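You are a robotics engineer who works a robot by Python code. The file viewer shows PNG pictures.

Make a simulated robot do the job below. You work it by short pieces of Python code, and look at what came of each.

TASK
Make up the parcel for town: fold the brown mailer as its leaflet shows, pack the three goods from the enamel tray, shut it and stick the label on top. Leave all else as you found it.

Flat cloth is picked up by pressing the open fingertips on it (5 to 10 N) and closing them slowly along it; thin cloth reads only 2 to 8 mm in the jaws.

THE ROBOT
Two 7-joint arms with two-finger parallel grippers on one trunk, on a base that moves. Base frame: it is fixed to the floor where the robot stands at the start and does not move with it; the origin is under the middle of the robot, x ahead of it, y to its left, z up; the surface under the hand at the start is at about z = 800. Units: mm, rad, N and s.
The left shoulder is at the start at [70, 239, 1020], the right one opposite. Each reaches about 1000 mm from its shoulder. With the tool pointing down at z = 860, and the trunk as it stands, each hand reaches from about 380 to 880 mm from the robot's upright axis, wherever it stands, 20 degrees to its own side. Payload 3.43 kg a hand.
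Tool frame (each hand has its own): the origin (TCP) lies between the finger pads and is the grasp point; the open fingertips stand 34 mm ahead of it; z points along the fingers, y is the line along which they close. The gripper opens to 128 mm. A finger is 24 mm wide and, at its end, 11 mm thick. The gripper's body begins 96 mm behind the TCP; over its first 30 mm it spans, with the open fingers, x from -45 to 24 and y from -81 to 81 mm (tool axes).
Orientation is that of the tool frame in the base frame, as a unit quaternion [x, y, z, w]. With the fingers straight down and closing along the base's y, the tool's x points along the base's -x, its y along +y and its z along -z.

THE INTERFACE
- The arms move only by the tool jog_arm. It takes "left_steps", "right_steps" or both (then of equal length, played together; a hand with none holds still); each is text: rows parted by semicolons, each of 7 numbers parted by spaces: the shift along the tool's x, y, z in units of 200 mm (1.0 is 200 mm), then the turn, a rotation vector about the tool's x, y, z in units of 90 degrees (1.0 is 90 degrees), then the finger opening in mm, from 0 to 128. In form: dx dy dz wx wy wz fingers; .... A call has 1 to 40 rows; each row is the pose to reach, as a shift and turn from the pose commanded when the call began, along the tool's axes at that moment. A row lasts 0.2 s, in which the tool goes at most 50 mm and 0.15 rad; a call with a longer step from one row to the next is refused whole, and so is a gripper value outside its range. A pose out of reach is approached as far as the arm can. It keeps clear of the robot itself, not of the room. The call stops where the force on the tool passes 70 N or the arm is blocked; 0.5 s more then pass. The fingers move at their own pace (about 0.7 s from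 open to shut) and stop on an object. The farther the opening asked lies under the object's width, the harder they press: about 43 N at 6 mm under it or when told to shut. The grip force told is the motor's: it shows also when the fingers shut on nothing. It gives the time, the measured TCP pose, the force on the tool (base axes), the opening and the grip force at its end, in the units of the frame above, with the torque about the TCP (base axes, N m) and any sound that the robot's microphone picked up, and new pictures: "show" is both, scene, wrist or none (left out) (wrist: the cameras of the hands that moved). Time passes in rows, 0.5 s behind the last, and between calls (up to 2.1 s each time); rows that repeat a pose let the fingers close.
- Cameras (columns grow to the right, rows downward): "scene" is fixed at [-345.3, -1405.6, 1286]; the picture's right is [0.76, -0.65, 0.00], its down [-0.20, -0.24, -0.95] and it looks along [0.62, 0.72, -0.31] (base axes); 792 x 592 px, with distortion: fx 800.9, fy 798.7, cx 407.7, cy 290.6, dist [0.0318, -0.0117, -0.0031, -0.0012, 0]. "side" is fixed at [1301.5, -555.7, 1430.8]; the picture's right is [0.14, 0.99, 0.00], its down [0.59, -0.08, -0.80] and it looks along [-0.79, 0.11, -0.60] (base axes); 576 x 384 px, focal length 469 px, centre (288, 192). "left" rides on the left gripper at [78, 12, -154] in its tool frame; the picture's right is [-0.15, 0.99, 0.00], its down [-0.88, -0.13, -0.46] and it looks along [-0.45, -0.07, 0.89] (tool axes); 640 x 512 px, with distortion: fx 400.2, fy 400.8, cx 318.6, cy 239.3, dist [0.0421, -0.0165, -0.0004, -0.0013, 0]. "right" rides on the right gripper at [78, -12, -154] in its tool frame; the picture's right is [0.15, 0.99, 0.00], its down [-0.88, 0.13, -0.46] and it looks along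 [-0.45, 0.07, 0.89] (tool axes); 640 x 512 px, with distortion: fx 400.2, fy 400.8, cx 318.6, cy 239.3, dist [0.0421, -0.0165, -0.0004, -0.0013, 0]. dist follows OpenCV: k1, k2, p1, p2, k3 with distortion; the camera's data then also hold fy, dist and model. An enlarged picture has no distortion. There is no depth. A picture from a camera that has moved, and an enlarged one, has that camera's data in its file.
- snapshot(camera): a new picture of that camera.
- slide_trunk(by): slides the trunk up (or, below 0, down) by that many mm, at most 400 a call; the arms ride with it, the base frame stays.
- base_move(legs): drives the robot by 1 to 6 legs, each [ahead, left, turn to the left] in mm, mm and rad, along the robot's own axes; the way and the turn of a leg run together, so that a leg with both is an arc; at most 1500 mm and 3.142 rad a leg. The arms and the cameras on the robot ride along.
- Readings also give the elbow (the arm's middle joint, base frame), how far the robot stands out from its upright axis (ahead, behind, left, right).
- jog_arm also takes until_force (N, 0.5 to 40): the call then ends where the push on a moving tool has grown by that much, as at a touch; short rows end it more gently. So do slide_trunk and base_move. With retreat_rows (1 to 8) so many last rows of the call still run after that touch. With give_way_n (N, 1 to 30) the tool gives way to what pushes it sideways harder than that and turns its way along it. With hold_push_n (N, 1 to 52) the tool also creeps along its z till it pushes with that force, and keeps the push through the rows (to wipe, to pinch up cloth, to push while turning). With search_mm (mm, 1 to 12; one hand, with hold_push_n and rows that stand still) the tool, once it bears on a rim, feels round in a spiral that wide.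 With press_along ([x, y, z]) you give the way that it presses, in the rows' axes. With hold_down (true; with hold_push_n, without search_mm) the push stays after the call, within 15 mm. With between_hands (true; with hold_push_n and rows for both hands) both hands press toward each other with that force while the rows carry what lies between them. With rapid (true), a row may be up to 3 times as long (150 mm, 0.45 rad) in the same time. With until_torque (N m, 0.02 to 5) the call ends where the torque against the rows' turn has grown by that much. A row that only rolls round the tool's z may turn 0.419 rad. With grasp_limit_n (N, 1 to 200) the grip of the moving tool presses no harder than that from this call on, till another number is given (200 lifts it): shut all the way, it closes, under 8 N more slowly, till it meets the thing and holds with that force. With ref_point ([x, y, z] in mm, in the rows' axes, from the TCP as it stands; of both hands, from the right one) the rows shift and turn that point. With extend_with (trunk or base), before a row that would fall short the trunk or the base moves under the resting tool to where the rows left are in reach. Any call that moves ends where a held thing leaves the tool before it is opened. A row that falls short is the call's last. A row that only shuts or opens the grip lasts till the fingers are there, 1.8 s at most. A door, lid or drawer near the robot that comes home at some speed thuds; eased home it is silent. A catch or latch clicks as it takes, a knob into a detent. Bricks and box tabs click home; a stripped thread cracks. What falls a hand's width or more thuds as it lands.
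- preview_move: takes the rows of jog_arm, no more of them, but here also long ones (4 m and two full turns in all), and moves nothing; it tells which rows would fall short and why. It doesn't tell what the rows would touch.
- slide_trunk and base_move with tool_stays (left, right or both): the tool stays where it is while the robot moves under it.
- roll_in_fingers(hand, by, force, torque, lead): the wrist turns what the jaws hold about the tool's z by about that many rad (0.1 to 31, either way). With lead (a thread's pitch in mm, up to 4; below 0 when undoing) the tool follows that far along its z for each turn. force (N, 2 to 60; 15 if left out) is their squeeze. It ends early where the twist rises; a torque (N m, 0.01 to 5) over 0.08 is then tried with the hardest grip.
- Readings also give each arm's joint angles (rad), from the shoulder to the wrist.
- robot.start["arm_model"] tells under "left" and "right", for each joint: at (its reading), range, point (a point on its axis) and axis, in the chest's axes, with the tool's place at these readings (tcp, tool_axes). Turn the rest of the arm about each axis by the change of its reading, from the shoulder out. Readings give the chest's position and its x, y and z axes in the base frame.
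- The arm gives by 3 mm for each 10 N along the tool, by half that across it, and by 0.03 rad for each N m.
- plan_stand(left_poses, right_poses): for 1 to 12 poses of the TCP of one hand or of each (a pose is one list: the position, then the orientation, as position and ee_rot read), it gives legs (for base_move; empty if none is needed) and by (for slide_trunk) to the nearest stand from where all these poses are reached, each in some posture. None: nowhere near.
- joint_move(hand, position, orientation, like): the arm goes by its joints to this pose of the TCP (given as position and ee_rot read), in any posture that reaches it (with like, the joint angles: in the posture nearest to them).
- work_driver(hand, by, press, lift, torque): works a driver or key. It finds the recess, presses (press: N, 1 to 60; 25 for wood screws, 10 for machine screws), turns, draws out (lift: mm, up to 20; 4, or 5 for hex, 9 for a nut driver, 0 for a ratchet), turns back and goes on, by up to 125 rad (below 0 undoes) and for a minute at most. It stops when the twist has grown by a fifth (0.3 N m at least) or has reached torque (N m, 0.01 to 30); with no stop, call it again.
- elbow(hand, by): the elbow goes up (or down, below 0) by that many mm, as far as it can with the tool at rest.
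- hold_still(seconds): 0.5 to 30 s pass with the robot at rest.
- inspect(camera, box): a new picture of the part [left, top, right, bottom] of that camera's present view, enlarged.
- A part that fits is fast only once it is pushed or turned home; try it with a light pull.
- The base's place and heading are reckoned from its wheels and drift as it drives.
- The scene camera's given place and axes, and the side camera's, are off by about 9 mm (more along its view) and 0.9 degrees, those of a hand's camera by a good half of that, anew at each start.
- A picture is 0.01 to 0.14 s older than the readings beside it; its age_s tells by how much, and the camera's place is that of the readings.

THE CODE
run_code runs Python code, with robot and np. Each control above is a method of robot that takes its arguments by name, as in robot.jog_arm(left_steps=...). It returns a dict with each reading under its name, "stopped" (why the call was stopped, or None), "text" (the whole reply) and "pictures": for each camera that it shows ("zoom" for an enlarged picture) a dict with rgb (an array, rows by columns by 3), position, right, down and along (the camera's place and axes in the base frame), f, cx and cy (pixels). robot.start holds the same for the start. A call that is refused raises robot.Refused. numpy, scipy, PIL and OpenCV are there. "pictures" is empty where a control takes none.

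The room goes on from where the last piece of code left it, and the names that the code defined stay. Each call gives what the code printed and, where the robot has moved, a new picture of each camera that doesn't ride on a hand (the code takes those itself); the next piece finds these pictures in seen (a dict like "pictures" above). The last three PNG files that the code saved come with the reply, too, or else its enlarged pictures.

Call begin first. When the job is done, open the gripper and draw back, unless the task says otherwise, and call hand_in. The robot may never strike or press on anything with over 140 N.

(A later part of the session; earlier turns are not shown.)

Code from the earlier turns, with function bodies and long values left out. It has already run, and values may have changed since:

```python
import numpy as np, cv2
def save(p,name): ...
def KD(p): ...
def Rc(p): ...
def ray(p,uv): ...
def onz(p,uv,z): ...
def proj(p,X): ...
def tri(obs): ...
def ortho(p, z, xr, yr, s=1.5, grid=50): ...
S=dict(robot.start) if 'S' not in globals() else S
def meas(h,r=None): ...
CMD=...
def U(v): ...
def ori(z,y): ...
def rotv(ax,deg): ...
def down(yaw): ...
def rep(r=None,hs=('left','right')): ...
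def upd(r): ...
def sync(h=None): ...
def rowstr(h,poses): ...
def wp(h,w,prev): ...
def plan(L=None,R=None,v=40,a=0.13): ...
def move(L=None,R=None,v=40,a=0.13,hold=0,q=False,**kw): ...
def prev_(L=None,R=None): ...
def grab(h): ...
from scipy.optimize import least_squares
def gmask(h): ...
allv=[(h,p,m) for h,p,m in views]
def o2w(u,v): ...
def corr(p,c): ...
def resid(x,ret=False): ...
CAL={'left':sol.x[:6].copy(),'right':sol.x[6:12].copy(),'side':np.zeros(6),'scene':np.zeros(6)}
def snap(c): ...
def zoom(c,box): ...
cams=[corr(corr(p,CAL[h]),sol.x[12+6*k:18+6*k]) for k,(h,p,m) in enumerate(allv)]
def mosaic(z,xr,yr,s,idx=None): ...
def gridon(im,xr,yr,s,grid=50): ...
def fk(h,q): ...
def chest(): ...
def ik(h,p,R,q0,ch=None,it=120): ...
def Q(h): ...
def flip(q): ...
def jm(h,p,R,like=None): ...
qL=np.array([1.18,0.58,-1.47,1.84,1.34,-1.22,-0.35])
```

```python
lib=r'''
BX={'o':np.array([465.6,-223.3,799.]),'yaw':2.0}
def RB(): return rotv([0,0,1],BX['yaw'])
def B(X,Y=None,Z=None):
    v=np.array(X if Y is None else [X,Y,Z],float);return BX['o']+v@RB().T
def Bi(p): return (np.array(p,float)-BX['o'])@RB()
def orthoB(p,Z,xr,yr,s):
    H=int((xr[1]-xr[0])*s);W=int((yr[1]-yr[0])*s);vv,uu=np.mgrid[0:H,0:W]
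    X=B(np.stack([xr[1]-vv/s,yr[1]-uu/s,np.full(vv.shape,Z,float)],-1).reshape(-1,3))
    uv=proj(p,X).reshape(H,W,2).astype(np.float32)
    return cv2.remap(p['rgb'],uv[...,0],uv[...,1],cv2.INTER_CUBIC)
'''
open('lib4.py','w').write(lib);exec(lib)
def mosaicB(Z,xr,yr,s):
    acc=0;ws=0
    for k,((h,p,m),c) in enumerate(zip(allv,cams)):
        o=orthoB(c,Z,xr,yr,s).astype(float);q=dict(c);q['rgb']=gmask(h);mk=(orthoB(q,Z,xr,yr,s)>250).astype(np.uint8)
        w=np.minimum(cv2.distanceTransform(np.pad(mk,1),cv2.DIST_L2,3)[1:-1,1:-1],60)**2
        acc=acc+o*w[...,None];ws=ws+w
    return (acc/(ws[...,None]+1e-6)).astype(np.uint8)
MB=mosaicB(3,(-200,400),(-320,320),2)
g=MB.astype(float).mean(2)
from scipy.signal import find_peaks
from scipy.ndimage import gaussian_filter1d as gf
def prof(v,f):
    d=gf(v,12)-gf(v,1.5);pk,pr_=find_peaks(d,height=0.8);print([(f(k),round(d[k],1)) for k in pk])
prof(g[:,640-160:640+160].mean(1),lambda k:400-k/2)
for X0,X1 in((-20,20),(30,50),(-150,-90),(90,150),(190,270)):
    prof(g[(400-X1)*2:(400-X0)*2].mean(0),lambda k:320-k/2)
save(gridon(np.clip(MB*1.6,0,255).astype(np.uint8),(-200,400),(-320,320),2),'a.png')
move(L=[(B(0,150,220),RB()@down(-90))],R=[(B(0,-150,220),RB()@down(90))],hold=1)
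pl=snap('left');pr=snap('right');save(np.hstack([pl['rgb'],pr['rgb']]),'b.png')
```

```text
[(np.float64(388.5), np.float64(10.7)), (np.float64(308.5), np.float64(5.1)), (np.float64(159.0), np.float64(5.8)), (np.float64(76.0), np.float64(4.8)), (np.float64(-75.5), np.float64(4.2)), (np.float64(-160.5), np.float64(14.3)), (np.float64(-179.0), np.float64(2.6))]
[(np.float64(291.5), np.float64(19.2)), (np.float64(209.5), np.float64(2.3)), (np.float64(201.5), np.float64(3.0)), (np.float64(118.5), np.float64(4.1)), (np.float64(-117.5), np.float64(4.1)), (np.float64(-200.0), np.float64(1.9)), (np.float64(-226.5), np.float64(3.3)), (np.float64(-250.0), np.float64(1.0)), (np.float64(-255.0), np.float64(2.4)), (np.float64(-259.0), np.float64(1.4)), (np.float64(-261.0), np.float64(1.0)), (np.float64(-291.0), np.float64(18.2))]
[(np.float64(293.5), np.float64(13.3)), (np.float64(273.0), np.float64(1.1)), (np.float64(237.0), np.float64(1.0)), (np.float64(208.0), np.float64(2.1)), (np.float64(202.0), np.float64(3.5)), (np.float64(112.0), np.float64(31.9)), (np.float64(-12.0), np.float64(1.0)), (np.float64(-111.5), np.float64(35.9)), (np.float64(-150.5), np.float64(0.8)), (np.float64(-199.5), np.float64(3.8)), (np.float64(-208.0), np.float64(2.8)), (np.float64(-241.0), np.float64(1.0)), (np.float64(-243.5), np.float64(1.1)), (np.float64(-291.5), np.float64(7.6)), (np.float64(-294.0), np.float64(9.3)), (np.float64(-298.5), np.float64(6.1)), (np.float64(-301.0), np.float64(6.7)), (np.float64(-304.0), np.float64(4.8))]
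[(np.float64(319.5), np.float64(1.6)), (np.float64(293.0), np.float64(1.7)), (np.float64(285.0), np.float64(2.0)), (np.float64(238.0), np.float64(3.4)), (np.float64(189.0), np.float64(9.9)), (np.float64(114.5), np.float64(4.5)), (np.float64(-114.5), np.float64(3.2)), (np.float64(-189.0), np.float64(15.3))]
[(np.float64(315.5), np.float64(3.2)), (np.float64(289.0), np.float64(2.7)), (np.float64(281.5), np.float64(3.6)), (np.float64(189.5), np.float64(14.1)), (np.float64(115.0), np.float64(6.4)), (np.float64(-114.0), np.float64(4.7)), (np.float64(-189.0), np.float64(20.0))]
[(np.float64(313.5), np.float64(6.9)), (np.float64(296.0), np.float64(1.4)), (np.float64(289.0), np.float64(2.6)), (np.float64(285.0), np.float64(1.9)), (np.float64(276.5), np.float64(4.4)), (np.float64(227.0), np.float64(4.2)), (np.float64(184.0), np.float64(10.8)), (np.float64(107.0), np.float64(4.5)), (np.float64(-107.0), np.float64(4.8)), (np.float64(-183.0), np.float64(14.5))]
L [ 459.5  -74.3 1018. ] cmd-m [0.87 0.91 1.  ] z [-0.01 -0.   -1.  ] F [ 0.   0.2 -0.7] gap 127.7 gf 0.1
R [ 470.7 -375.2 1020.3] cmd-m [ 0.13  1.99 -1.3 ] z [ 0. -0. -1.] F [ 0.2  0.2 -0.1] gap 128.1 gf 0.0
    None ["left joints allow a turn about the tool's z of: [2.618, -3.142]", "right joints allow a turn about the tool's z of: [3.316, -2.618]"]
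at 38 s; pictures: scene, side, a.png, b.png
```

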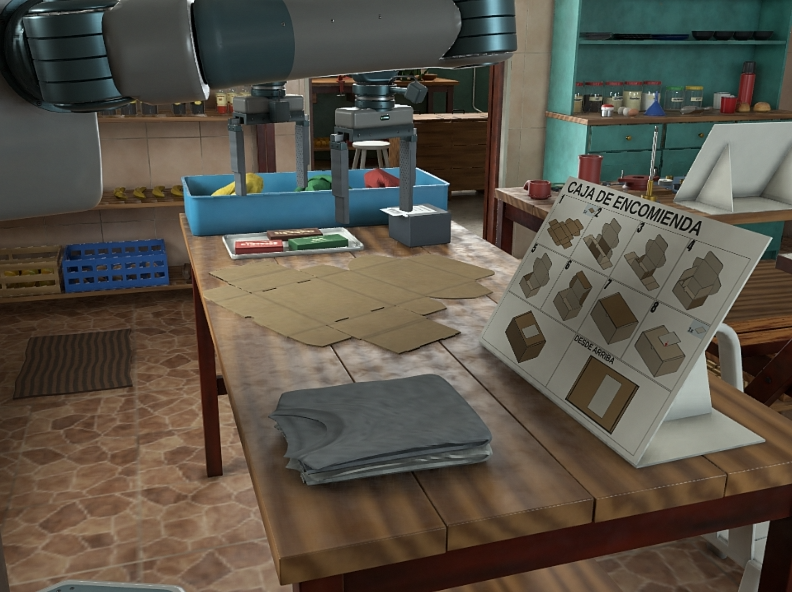

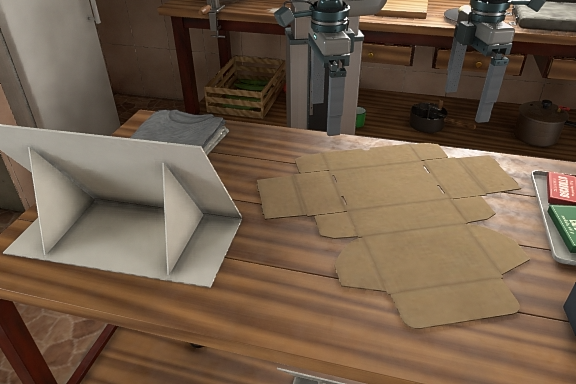

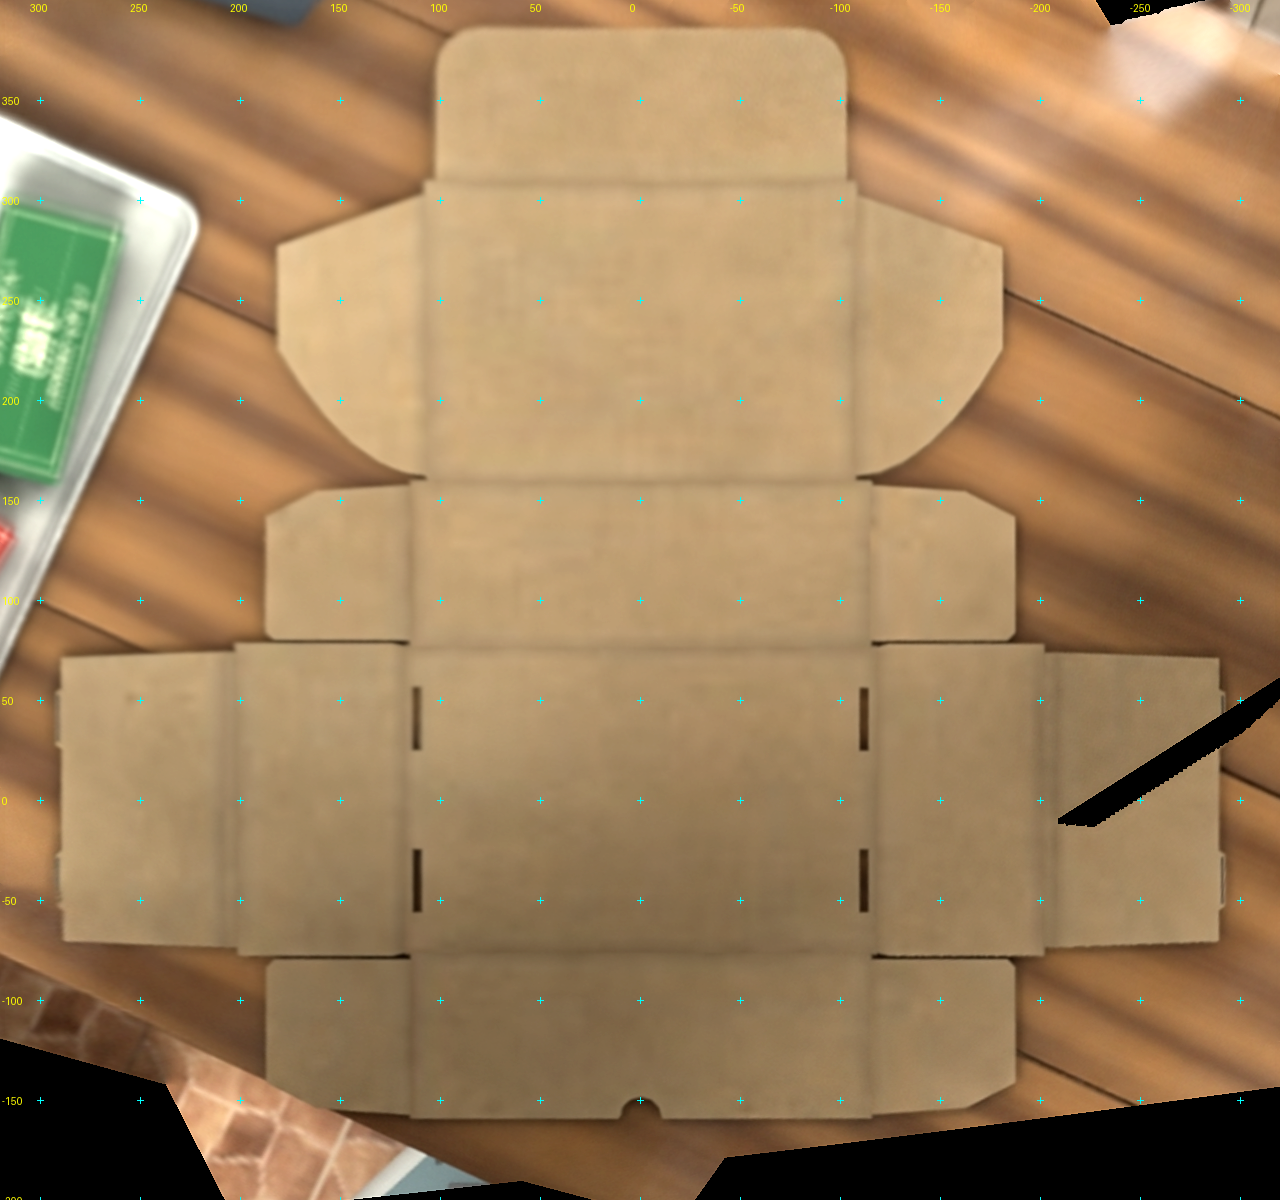

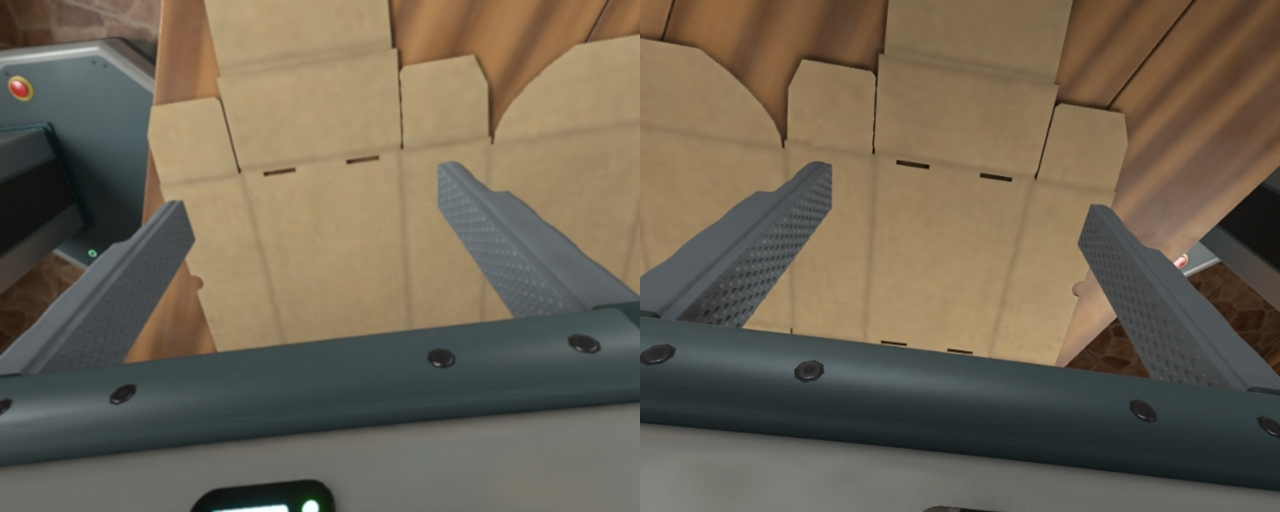

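```python
lib=r'''
def hinge(pt,ax,deg):
    T=np.eye(4);R=rotv(ax,deg);T[:3,:3]=R;pt=np.array(pt,float);T[:3,3]=pt-R@pt;return T
HZ=1.5
PAN={'base':(None,None,None,[(-75.5,-118),(75.5,-118),(75.5,118),(-75.5,118)]),
 'F':('base',(-75.5,0,HZ),(0,1,0),[(-75.5,-115),(-159,-115),(-159,-10),(-150,0),(-159,10),(-159,115),(-75.5,115)]),
 'K':('base',(75.5,0,HZ),(0,-1,0),[(75.5,-115),(159,-115),(159,115),(75.5,115)]),
 'lid':('K',(159,0,HZ),(0,-1,0),[(159,-107),(308.5,-107),(308.5,107),(159,107)]),
 'tuck':('lid',(308.5,0,HZ),(0,-1,0),[(308.5,-102.5),(368,-102.5),(381,-97),(386,-84),(386,84),(381,97),(368,102.5),(308.5,102.5)])}
for n,s in(('L',1),('R',-1)):
    for w,t in(('F',-1),('K',1)):
        PAN['e'+w+n]=(w,(0,s*114.5,HZ),(s,0,0),[(t*x,s*y) for x,y in[(80,114.5),(80,187),(142,187),(155,163),(157,114.5)]])
    PAN['f'+n]=('lid',(0,s*107,HZ),(s,0,0),[(x,s*y) for x,y in[(162,107),(164,122),(172,138),(195,161),(226,181.5),(277,181.5),(302,107)]])
    PAN['o'+n]=('base',(0,s*118,HZ),(s,0,0),[(-78,s*118),(-78,s*201),(78,s*201),(78,s*118)])
    PAN['s'+n]=('o'+n,(0,s*201,HZ),(s,0,0),[(-74,s*201),(-74,s*209),(74,s*209),(74,s*201)])
    PAN['i'+n]=('s'+n,(0,s*209,HZ),(s,0,0),[(-73,s*209),(-71,s*289),(71,s*289),(73,s*209)])
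ANG={k:0. for k in PAN}
def TP(n,A=None):
    A={**ANG,**(A or {})};par,pt,ax,_=PAN[n]
    return np.eye(4) if par is None else TP(par,A)@hinge(pt,ax,A[n])
def PP(n,v,A=None):
    v=np.array(v,float);T=TP(n,A);return v@T[:3,:3].T+T[:3,3]
def over(p,A=None,k=1,gain=1.0,names=None):
    im=cv2.resize(np.clip(p['rgb']*gain,0,255).astype(np.uint8),None,fx=k,fy=k,interpolation=cv2.INTER_CUBIC)
    polys=[(n,PAN[n][3]) for n in (names or PAN)]+[('base',[(t*25,s*109.7),(t*56,s*109.7),(t*56,s*113.8),(t*25,s*113.8)]) for s in(1,-1) for t in(1,-1)]
    for n,poly in polys:
        P=np.array([(x,y,3. if n=='base' else HZ) for x,y in poly]);P=np.vstack([P,P[:1]])
        P=np.vstack([np.linspace(P[i],P[i+1],8) for i in range(len(P)-1)])
        uv=(proj(p,B(PP(n,P,A)))+.5)*k-.5
        for a,b in zip(uv[:-1],uv[1:]):
            if min(a[0],b[0])>-3000 and np.abs([a,b]).max()<5000: cv2.line(im,tuple((a*16).astype(int)),tuple((b*16).astype(int)),(0,255,255),1,cv2.LINE_AA,4)
    return im
def cut(c,ctr=(0,0,50),rad=200):
    p=robot.start['pictures'][c];uv=proj(corr(p,CAL[c]),B(ctr))[0];d=np.linalg.norm(B(ctr)-p['position']);w=rad*p['f']/d;h=w*p['rgb'].shape[0]/p['rgb'].shape[1]
    H,W=p['rgb'].shape[:2];u=min(max(uv[0],w),W-w);v=min(max(uv[1],h),H-h)
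    return zoom(c,[u-w,v-h,u+w,v+h])
'''
open('lib5.py','w').write(lib);exec(lib)
gM=cv2.GaussianBlur(MB.astype(np.float32).mean(2),(0,0),1.5)
FE=[(40,112),(-40,112),(40,-112),(-40,-112),(78,118),(-78,118),(78,-118),(-78,-118),(160,110),(160,-110),(79,187),(79,-187),(-79,187),(-79,-187),(-155,0),(277,181),(277,-181),(306,105),(306,-105),(378,95),(378,-95),(71,289),(71,-289),(-71,289),(-71,-289),(150,175),(150,-175),(-150,-175)]
def match(p,h=None,fe=FE,s=50,w=30,thr=0.75):
    o=cv2.GaussianBlur(orthoB(p,3,(-260,460),(-380,380),2).astype(np.float32).mean(2),(0,0),1.5)
    q=dict(p);q['rgb']=gmask(h) if h else np.full(p['rgb'].shape[:2],255,np.uint8);mk=orthoB(q,3,(-260,460),(-380,380),2)>250
    out=[]
    for X,Y in fe:
        u,v=int((320-Y)*2),int((400-X)*2)
        if min(u,v)<w: continue
        T=gM[v-w:v+w+1,u-w:u+w+1];u+=120;v+=120
        res=cv2.matchTemplate(o[v-w-s:v+w+s+1,u-w-s:u+w+s+1],T,cv2.TM_CCOEFF_NORMED);_,mx,_,(a,b)=cv2.minMaxLoc(res)
        uu,vv=u+a-s,v+b-s
        if mx>thr and mk[vv-w:vv+w,uu-w:uu+w].all(): out.append(((X,Y),(460-vv/2,380-uu/2),mx))
    return out
for h,p in(('left',pl),('right',pr)):
    print(h,[(a,tuple(np.array(b)-a)) for a,b,m in match(p,h)].__repr__().replace('np.float64',''))
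```

```text
left [((40, 112), ((-1.0), (0.0))), ((-40, 112), ((-1.0), (0.5))), ((78, 118), ((-1.0), (0.5))), ((-78, 118), ((-1.5), (1.5))), ((79, 187), ((-1.0), (0.5))), ((-79, 187), ((-1.0), (0.5))), ((150, 175), ((-1.5), (1.0)))]
right [((40, -112), ((0.0), (0.5))), ((-40, -112), ((0.0), (0.5))), ((78, -118), ((-0.5), (0.0))), ((-78, -118), ((0.0), (0.5))), ((79, -187), ((-1.0), (1.0))), ((-79, -187), ((0.0), (1.0))), ((150, -175), ((-1.0), (1.0)))]
at 38 s; pictures: none, as the robot has not moved
```

```python
BX['o']+=np.array([-0.6,0.6,0])
for c in('side','scene'):
    CAL[c]=np.zeros(6)
    for it in range(2):
        z=cut(c,(100,0,0),380);raw=corr(z,np.zeros(6))
        ms=match(z,None,thr=0.7,s=50 if it==0 else 14)
        obs=[(B(a[0],a[1],3),proj(z,B(b[0],b[1],3))[0]) for a,b,m in ms]
        base=dict(z);rp=robot.start['pictures'][c]
        for k in('position','right','down','along'): base[k]=z[k]
        f=lambda x:np.r_[np.concatenate([proj(corr(z,x),X)[0]-uv for X,uv in obs])/1.0,(x+CAL[c])/np.array([6,6,9,10,10,10])]
        so=least_squares(f,np.zeros(6),loss='cauchy');CAL[c]=CAL[c]+so.x
        print(c,len(ms),CAL[c],np.median(np.abs(so.fun[:-6])))
print(z['along'],robot.start['pictures']['scene']['along'],z['cx'],z['cy'],z['f'])
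save(over(cut('side',(100,0,0),380),k=2),'a.png');save(over(cut('scene',(100,0,0),380),k=1.5),'b.png')
```

```text
side 17 [-1.15 -2.26  7.64  1.45  7.76 -7.68] 0.17621966750525075
side 17 [-0.08 -2.39  7.37  1.62  8.75 -7.79] 0.1442297477770751
scene 20 [-11.29   0.06  10.24   1.07 -12.54   7.45] 0.2833383805245546
scene 18 [-12.09  -1.21  10.71   1.95 -13.02   6.73] 0.24923747466027635
[ 0.63  0.71 -0.31] [ 0.62  0.72 -0.31] 487.5 296.3 1620.2
at 38 s; pictures: a.png, b.png
```

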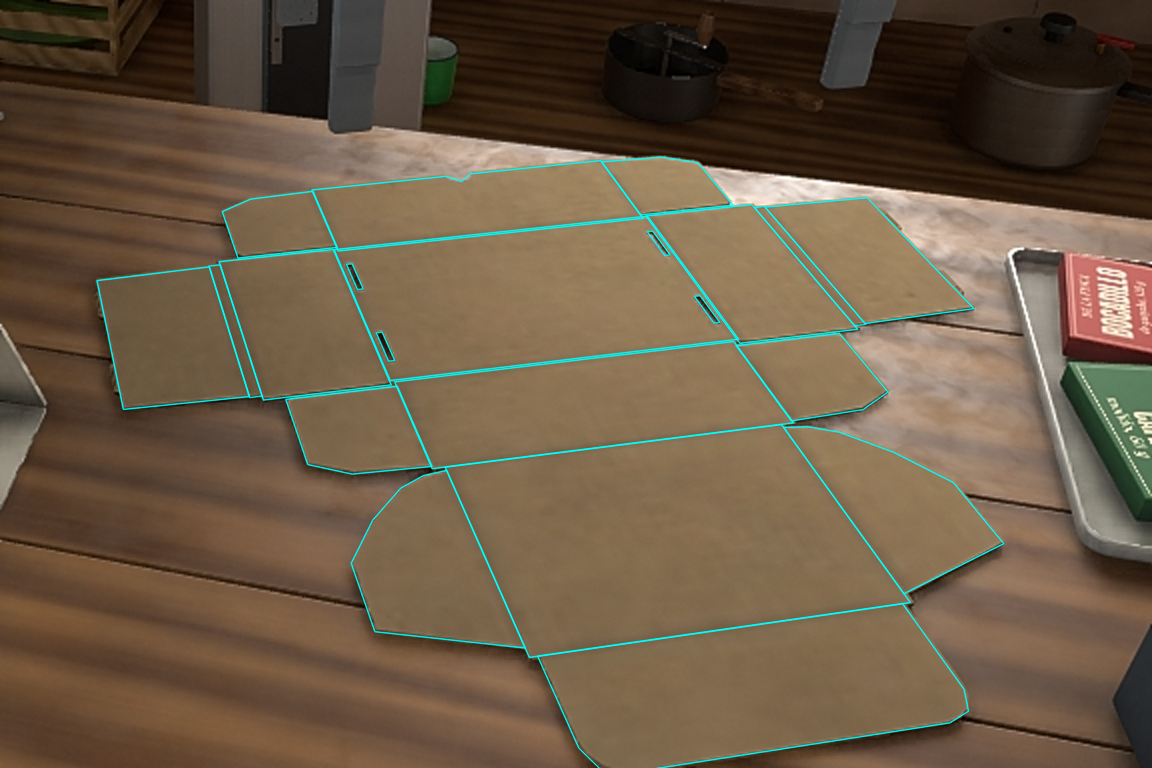

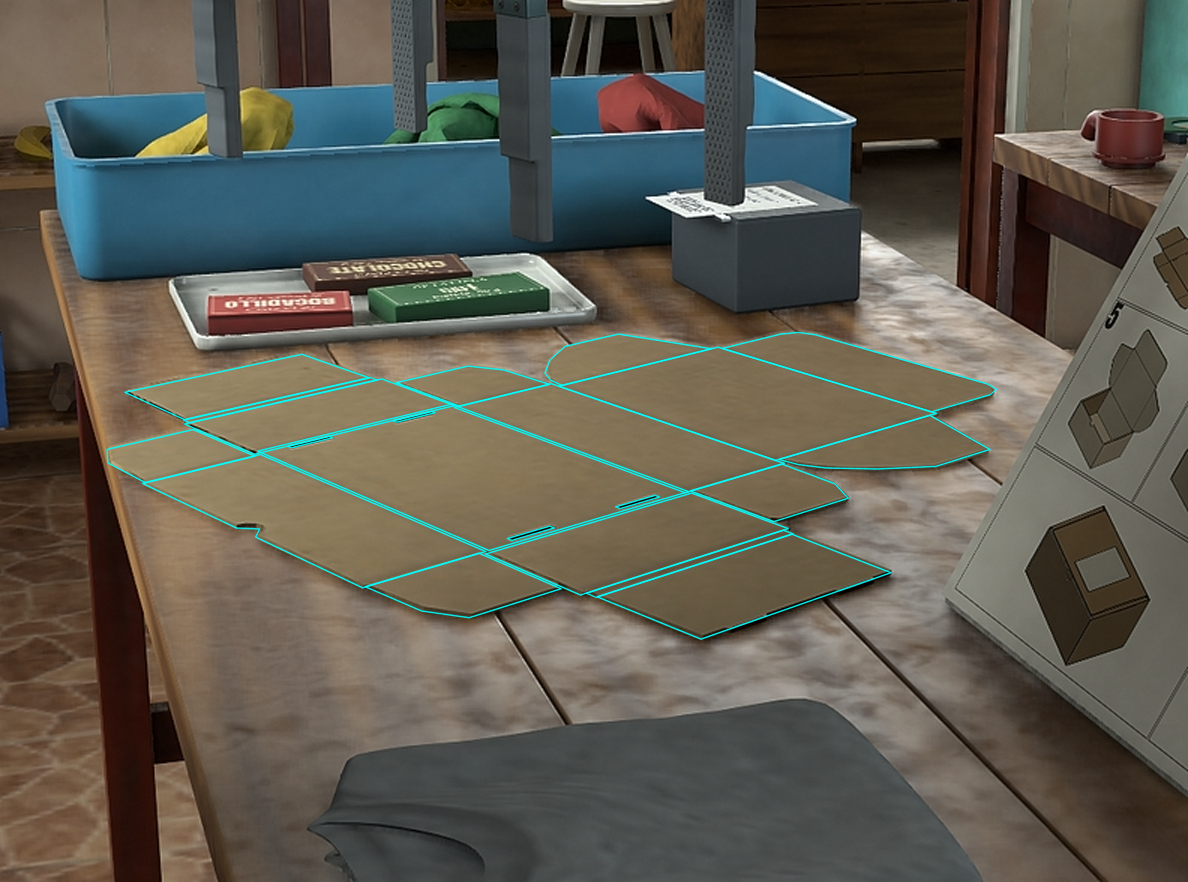

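```python
lib=r'''
SG={'left':1,'right':-1}
def O(h,out=0,fwd=0,yaw=0):
    # box frame orientation. out: hand leans to its own side; fwd: hand leans to +X; yaw: about Z first
    s=SG[h];return rotv([0,1,0],fwd)@rotv([1,0,0],-s*out)@down(-s*90+yaw)
def T(p,Rb,g=None,off=(0,0,34)):
    # pose so that the tool point off lies at box point p
    R=RB()@Rb;return (B(p)-R@np.array(off,float),R,g)
def tipB(h,off=(0,0,34)):
    p,R=meas(h);return Bi(p+R@np.array(off,float))
def FB(h): return RB().T@np.array(S[h+'_force'])
def lowest(h,g=None):
    g=S[h+'_finger_gap'] if g is None else g
    return min((tipB(h,(x,y*(g/2+k),34)) for x in(-12,12) for y in(-1,1) for k in(0,11)),key=lambda v:v[2])
def mv(h,w,**kw): return move(**{h[0].upper():w},**kw)
def rel(h,d,g=None): return (CMD[h][0]+RB()@np.array(d,float),CMD[h][1],g)
def look(A=None,ctr=(0,0,50),rad=260,hands=(),ov=True):
    f=(lambda p,k:over(p,A,k)) if ov else (lambda p,k:cv2.resize(p['rgb'],None,fx=k,fy=k,interpolation=cv2.INTER_CUBIC))
    P={c:cut(c,ctr,rad) for c in('scene','side')}
    a=f(P['scene'],1);b=f(P['side'],588/384)
    save(np.hstack([a[:588],b[:588]]),'a.png')
    if hands:
        for h in hands: P[h]=snap(h)
        save(np.hstack([f(P[h],1.25) for h in hands]),'b.png')
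    return P
'''
open('lib6.py','w').write(lib);exec(lib)
move(L=[T((30,70,30),O('left',20),0)],R=[T((-185,-50,25),O('right'),0)],hold=2)
r=mv('left',[rel('left',(0,0,-32))],v=3,until_force=4);print(lowest('left'),FB('left'))
r=mv('right',[rel('right',(0,0,-32))],v=3,until_force=4);print(lowest('right'),FB('right'))
P=look(hands=('left','right'),ov=False)
```

```text
L [ 491.5 -140.9  861.7] cmd-m [ 0.63  0.83 -0.75] z [ 0.01 -0.35 -0.94] F [-0.5 -0.1  0.3] gap 0.0 gf 32.8
R [ 281.8 -276.3  859.6] cmd-m [ 0.06 -2.83 -1.6 ] z [-0. -0. -1.] F [-1.2  0.6  0.2] gap 0.0 gf 30.4
    None ["left joints allow a turn about the tool's z of: [2.618, -3.491]", "right joints allow a turn about the tool's z of: [2.793, -3.84]"]
L [ 493.  -139.7  838.4] cmd-m [-0.09  0.04 -0.04] z [ 0.01 -0.35 -0.94] F [ 0.6 -0.3  0.2] gap 0.0 gf 33.0
    stopped in row 10 (left hand): the force on the tool changed by as much as was asked; the commanded pose now lies on the row's line, as far along as the tool got ["left joints allow a turn about the tool's z of: [2.443, -3.491]", "stopped in row 10 (left hand): the force on the tool changed by as much as was asked; the commanded pose now lies on the row's line, as far along as the tool got"]
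[41.73 81.54  3.3 ] [ 0.59 -0.32  0.2 ]
R [ 283.6 -276.7  833.9] cmd-m [-0.14 -0.06 -0.15] z [-0. -0. -1.] F [0.9 0.4 0.5] gap 0.0 gf 30.3
    stopped in row 11 (right hand): the force on the tool changed by as much as was asked; the commanded pose now lies on the row's line, as far along as the tool got ["right joints allow a turn about the tool's z of: [2.967, -3.84]", "stopped in row 11 (right hand): the force on the tool changed by as much as was asked; the commanded pose now lies on the row's line, as far along as the tool got"]
[-172.26  -35.74    0.84] [0.91 0.37 0.5 ]
at 46 s; pictures: scene, side, a.png, b.png
```

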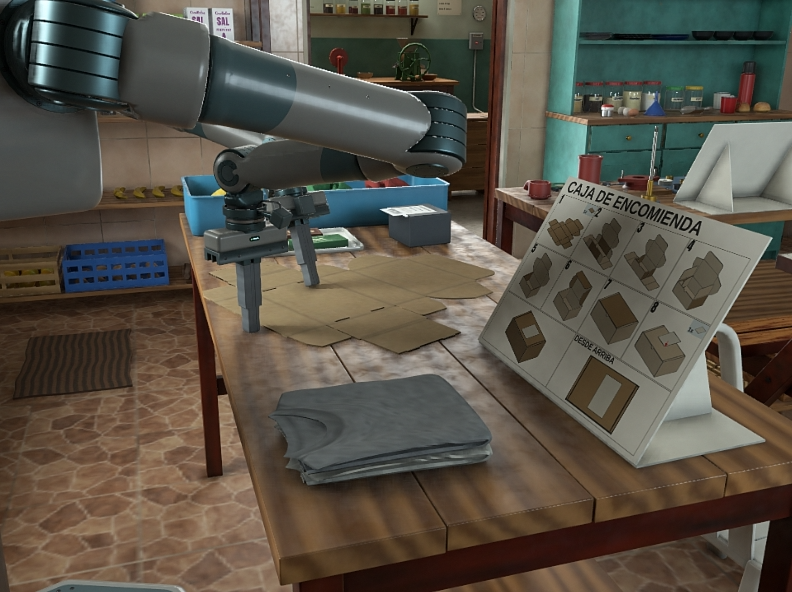

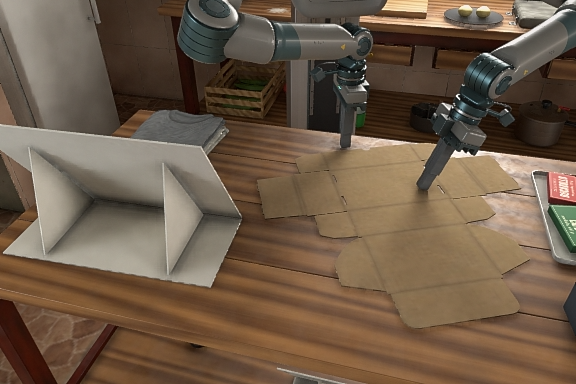

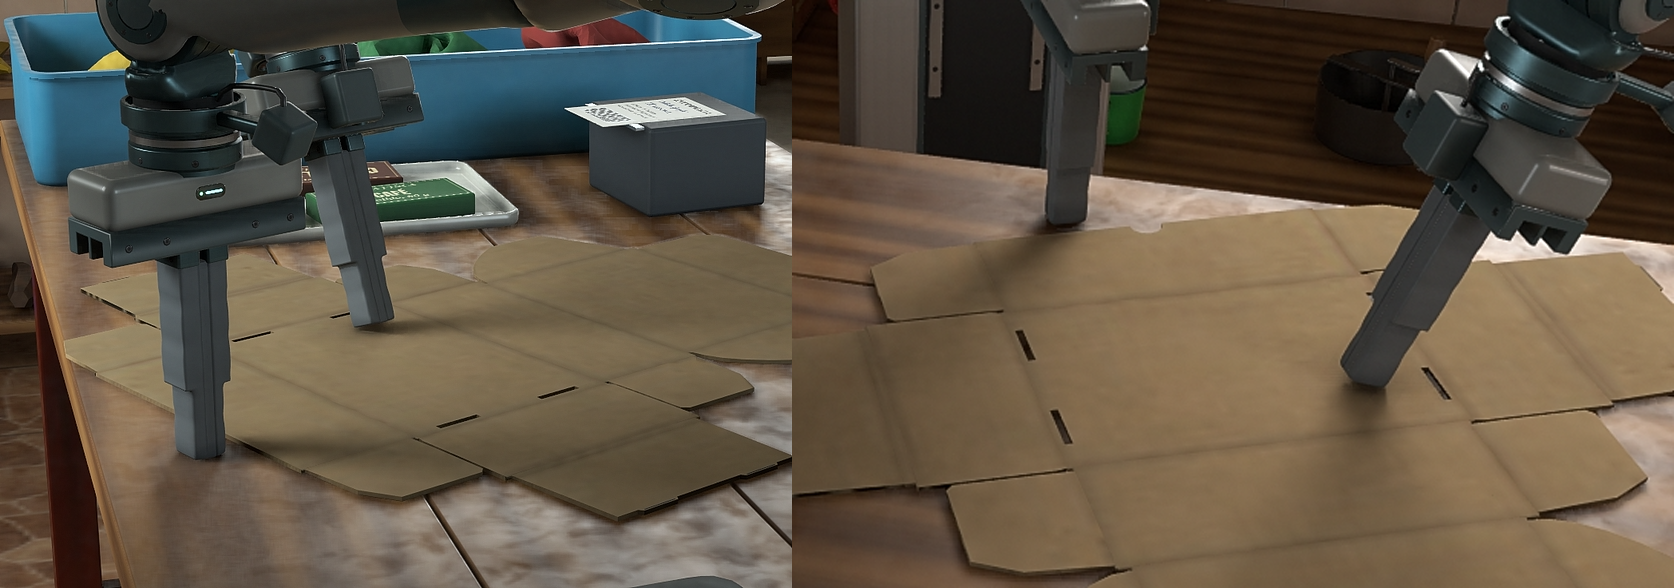

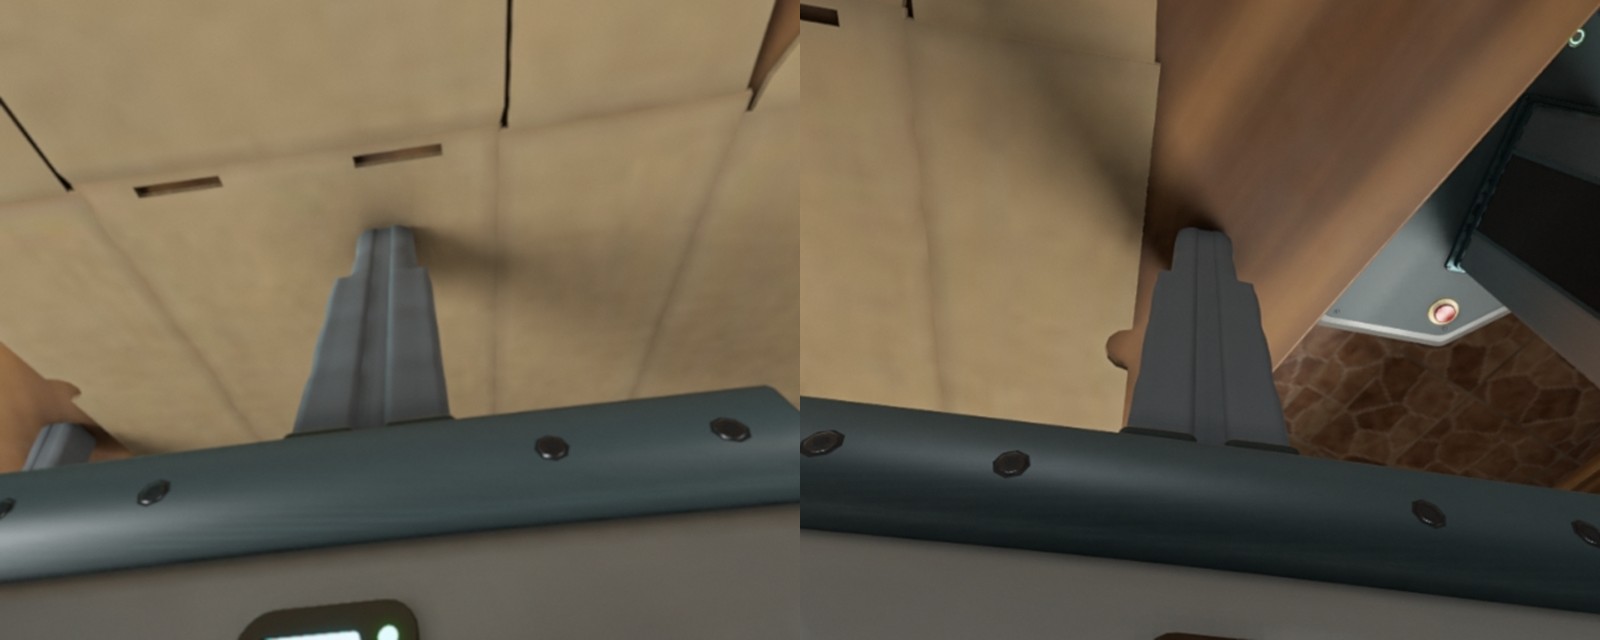

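```python
BX['o'][2]=799.6
def pin(h,n=15):
    r=mv(h,[(None,None)],hold=5,hold_push_n=n,hold_down=True,q=True);print('pin',h,lowest(h),FB(h),r['stopped']);return r
pin('left');print(S['text'][-400:])
Rb=O('right',0,-5);off=(0,50,34)
move(R=[rel('right',(0,0,15)),T((-168,-50,15),Rb,100,off)],hold=4)
mv('right',[rel('right',(0,0,-20))],v=3,until_force=3,q=True);print(lowest('right'),FB('right'),tipB('right',off))
mv('right',[rel('right',(0,0,0.4))],q=True)
mv('right',[rel('right',(14,0,0))],v=2,until_force=2.5);print(lowest('right'),FB('right'),tipB('right',off),FB('left'))
P=look(ctr=(-100,-40,20),rad=130,hands=('right',),ov=False)
```

```text
pin left [41.94 81.64  2.53] [-2.61  5.39 14.2 ] None
.321, -1.927, 2.234, 1.136, -1.379, 0.387]
right_elbow: [384.6, -589.2, 1151.9]
left joints allow a turn about the tool's z of: [2.443, -3.491]
trunk travel left (down, up): [-732.0, 208.0]
robot x, y, heading: [-86.4, -241.6, -0.002]
stands out: [644.0, 299.0, 545.0, 423.0]
chest position: [-83.1, -242.7, 1251.2]
chest axes: [[1.0, -0.0015, -0.0028], [0.0015, 1.0, -0.0009], [0.0028, 0.0009, 1.0]]
R [ 346.2 -276.9  853. ] cmd-m [-0.53  0.   -0.17] z [ 0.09  0.   -1.  ] F [ 0.5 -0.3 -0.6] gap 100.1 gf 0.0
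    None ["right joints allow a turn about the tool's z of: [3.142, -3.665]"]
R [ 345.  -276.6  838.3] cmd-m [ 0.1  -0.01 -0.13] z [ 0.09  0.   -1.  ] F [-0.6  0.1  0.4] gap 100.1 gf 0.1
    stopped in row 7 (right hand): the force on the tool changed by as much as was asked; the commanded pose now lies on the row's line, as far along as the tool got ["right joints allow a turn about the tool's z of: [3.142, -3.665]", "stopped in row 7 (right hand): the force on the tool changed by as much as was asked; the commanded pose now lies on the row's line, as far along as the tool got"]
[-179.63  -37.68   -0.54] [-0.6   0.12  0.4 ] [-168.64  -49.69    0.45]
R [ 356.  -276.5  839.4] cmd-m [-0.11  0.05 -0.14] z [ 0.09  0.   -1.  ] F [ 0.8 -0.3  0.5] gap 100.1 gf 0.0
    stopped in row 7 (right hand): the force on the tool changed by as much as was asked; the commanded pose now lies on the row's line, as far along as the tool got ["right joints allow a turn about the tool's z of: [3.142, -3.665]", "stopped in row 7 (right hand): the force on the tool changed by as much as was asked; the commanded pose now lies on the row's line, as far along as the tool got"]
[-168.58  -37.91    0.5 ] [ 0.79 -0.33  0.5 ] [-157.58  -49.92    1.48] [-1.07  3.74 15.7 ]
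at 54 s; pictures: scene, side, a.png, b.png
```

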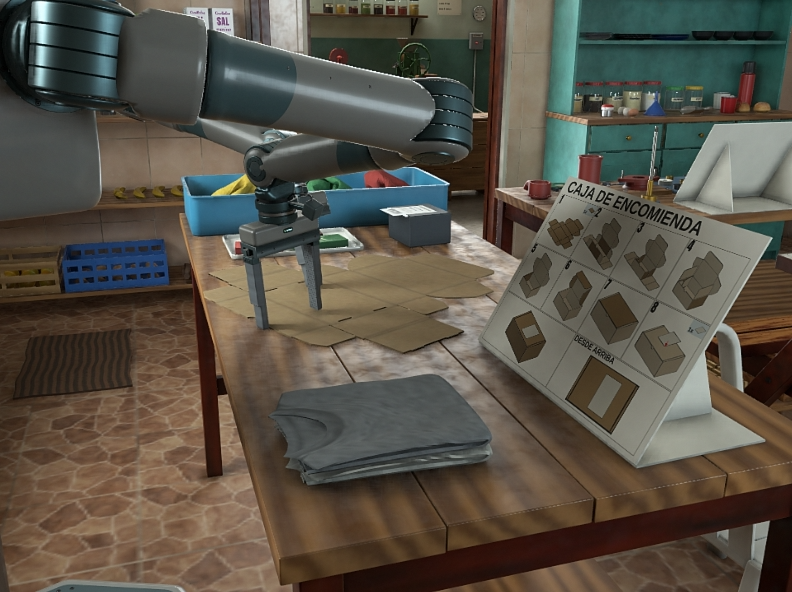

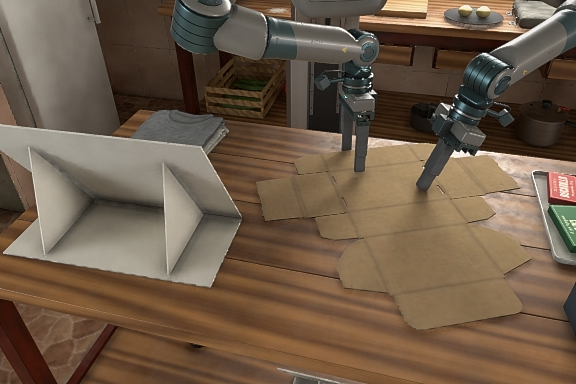

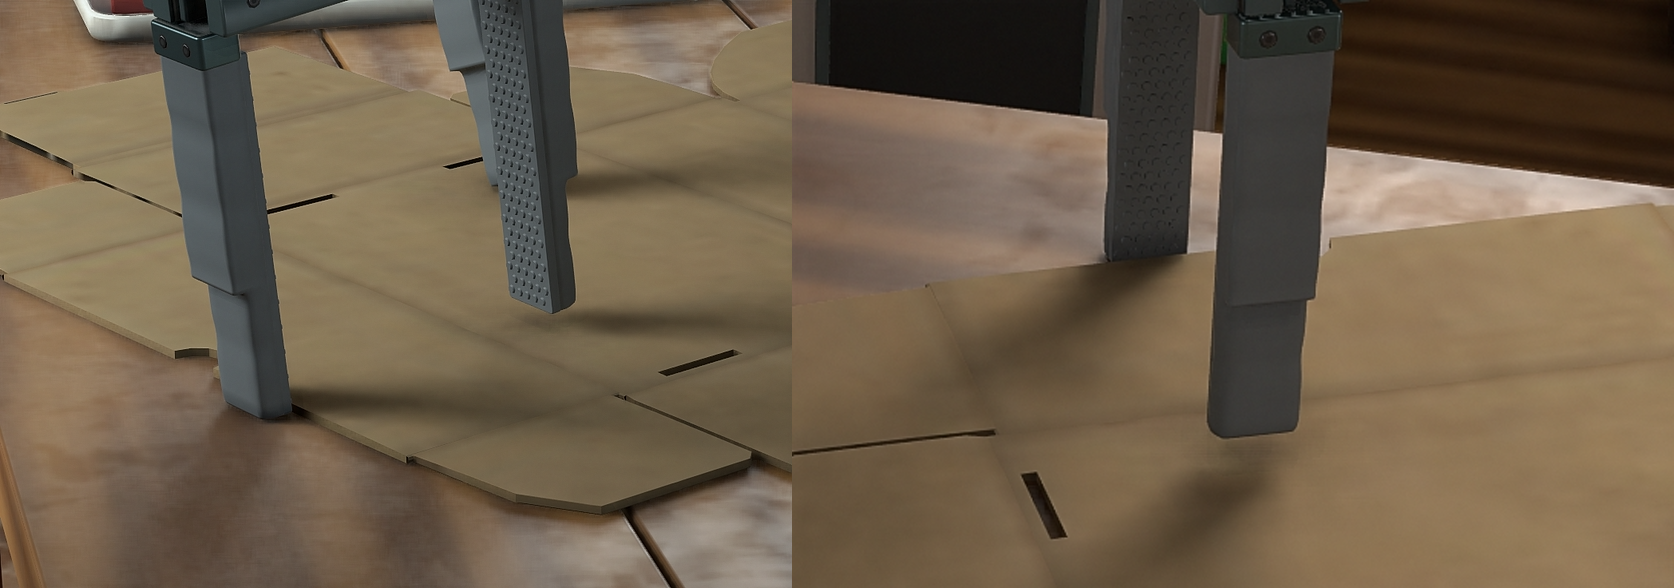

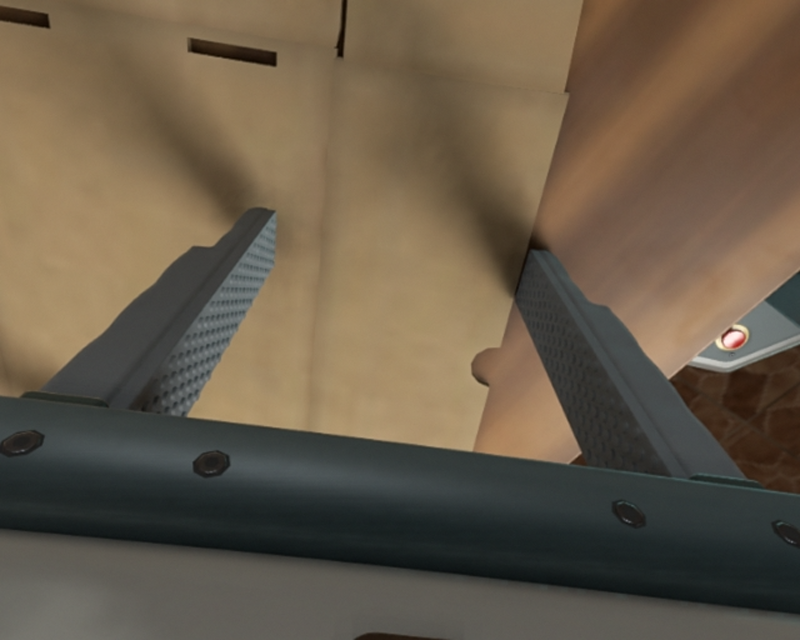

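```python
def locate(ps,fe=None,apply=True):
    A=[];Bq=[]
    for h,p in ps:
        for a,b,m in match(p,h,fe or FE): A.append(a);Bq.append(b)
    A=np.array(A,float);Bq=np.array(Bq,float)
    f=lambda x:((A@rotv([0,0,1],x[2])[:2,:2].T+x[:2])-Bq).ravel()
    so=least_squares(f,np.zeros(3),loss='cauchy');print('locate',len(A),so.x,'res',np.median(np.abs(so.fun)).round(2))
    if apply: BX['o']=B(so.x[0],so.x[1],0);BX['yaw']+=so.x[2]
mv('right',[rel('right',(-8,0,3))],q=True)
move(L=[rel('left',(0,0,10))],q=True)
move(L=[T((35,55,20),O('left',25),48)],R=[T((-168,-32,8),Rb,100,off)],hold=3,q=True)
mv('left',[rel('left',(0,0,-16))],v=3,until_force=4,q=True);pin('left',20)
locate([(None,cut('side',(100,0,0),380)),(None,cut('scene',(100,0,0),380))])
mv('right',[T((-166,-32,4),Rb,100,off)],q=True)
mv('right',[rel('right',(0,0,-8))],v=2,until_force=3,q=True);print(lowest('right'),FB('right'),tipB('right',off))
mv('right',[rel('right',(0,0,0.2))],q=True)
mv('right',[rel('right',(12,0,0))],v=2,until_force=2.5,q=True);print(lowest('right'),FB('right'),tipB('right',off),FB('left'))
mv('right',[(None,None)],hold=3,hold_push_n=3,press_along=[0,-1,0],q=True);print(lowest('right'),FB('right'),tipB('right',off),FB('left'))
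mv('right',[rel('right',(2,0,22))],v=2,hold_push_n=3,press_along=[0,-1,0],q=True);print(S['stopped'],FB('right'),tipB('right',off),FB('left'))
P=look(ctr=(-100,-40,20),rad=160,hands=('right',),ov=False)
```

```text
L [ 496.5 -153.5  839.5] cmd-m [ 0.12 -0.06 -0.3 ] z [ 0.02 -0.43 -0.9 ] F [-0.8  0.   1.1] gap 48.0 gf 0.1
    stopped in row 6 (left hand): the force on the tool changed by as much as was asked; the commanded pose now lies on the row's line, as far along as the tool got ["left joints allow a turn about the tool's z of: [2.443, -3.491]", "stopped in row 6 (left hand): the force on the tool changed by as much as was asked; the commanded pose now lies on the row's line, as far along as the tool got"]
pin left [68.81 63.1   2.18] [-3.28  6.32 18.6 ] None
locate 28 [ 2.93 -3.43  1.06] res 0.67
R [ 350.7 -263.9  838.5] cmd-m [ 0.23 -0.27 -0.41] z [ 0.08  0.   -1.  ] F [-1.4  1.8  1.3] gap 100.1 gf 0.6
    stopped in row 4 (right hand): the force on the tool changed by as much as was asked; the commanded pose now lies on the row's line, as far along as the tool got ["right joints allow a turn about the tool's z of: [3.142, -3.665]", "stopped in row 4 (right hand): the force on the tool changed by as much as was asked; the commanded pose now lies on the row's line, as far along as the tool got"]
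[-177.2   -19.52   -0.08] [-1.3   1.87  1.3 ] [-166.2   -31.53    0.85]
R [ 356.9 -265.   839.8] cmd-m [-0.21  0.26 -0.4 ] z [ 0.08  0.   -1.  ] F [ 1.5 -1.7  1.4] gap 100.0 gf 0.0
    stopped in row 6 (right hand): the force on the tool changed by as much as was asked; the commanded pose now lies on the row's line, as far along as the tool got ["right joints allow a turn about the tool's z of: [3.142, -3.491]", "stopped in row 6 (right hand): the force on the tool changed by as much as was asked; the commanded pose now lies on the row's line, as far along as the tool got"]
[-170.98  -21.09    1.12] [ 1.41 -1.78  1.4 ] [-160.01  -33.08    2.08] [-2.63  6.95 19.7 ]
[-169.75  -20.17   -0.27] [-3.4  -1.72  1.4 ] [-158.48  -32.17    0.65] [-1.47  6.29 18.8 ]
None [-0.24 -0.69 -0.6 ] [-148.88  -32.97   23.15] [-0.96  6.46 19.7 ]
at 67 s; pictures: scene, side, a.png, b.png
```

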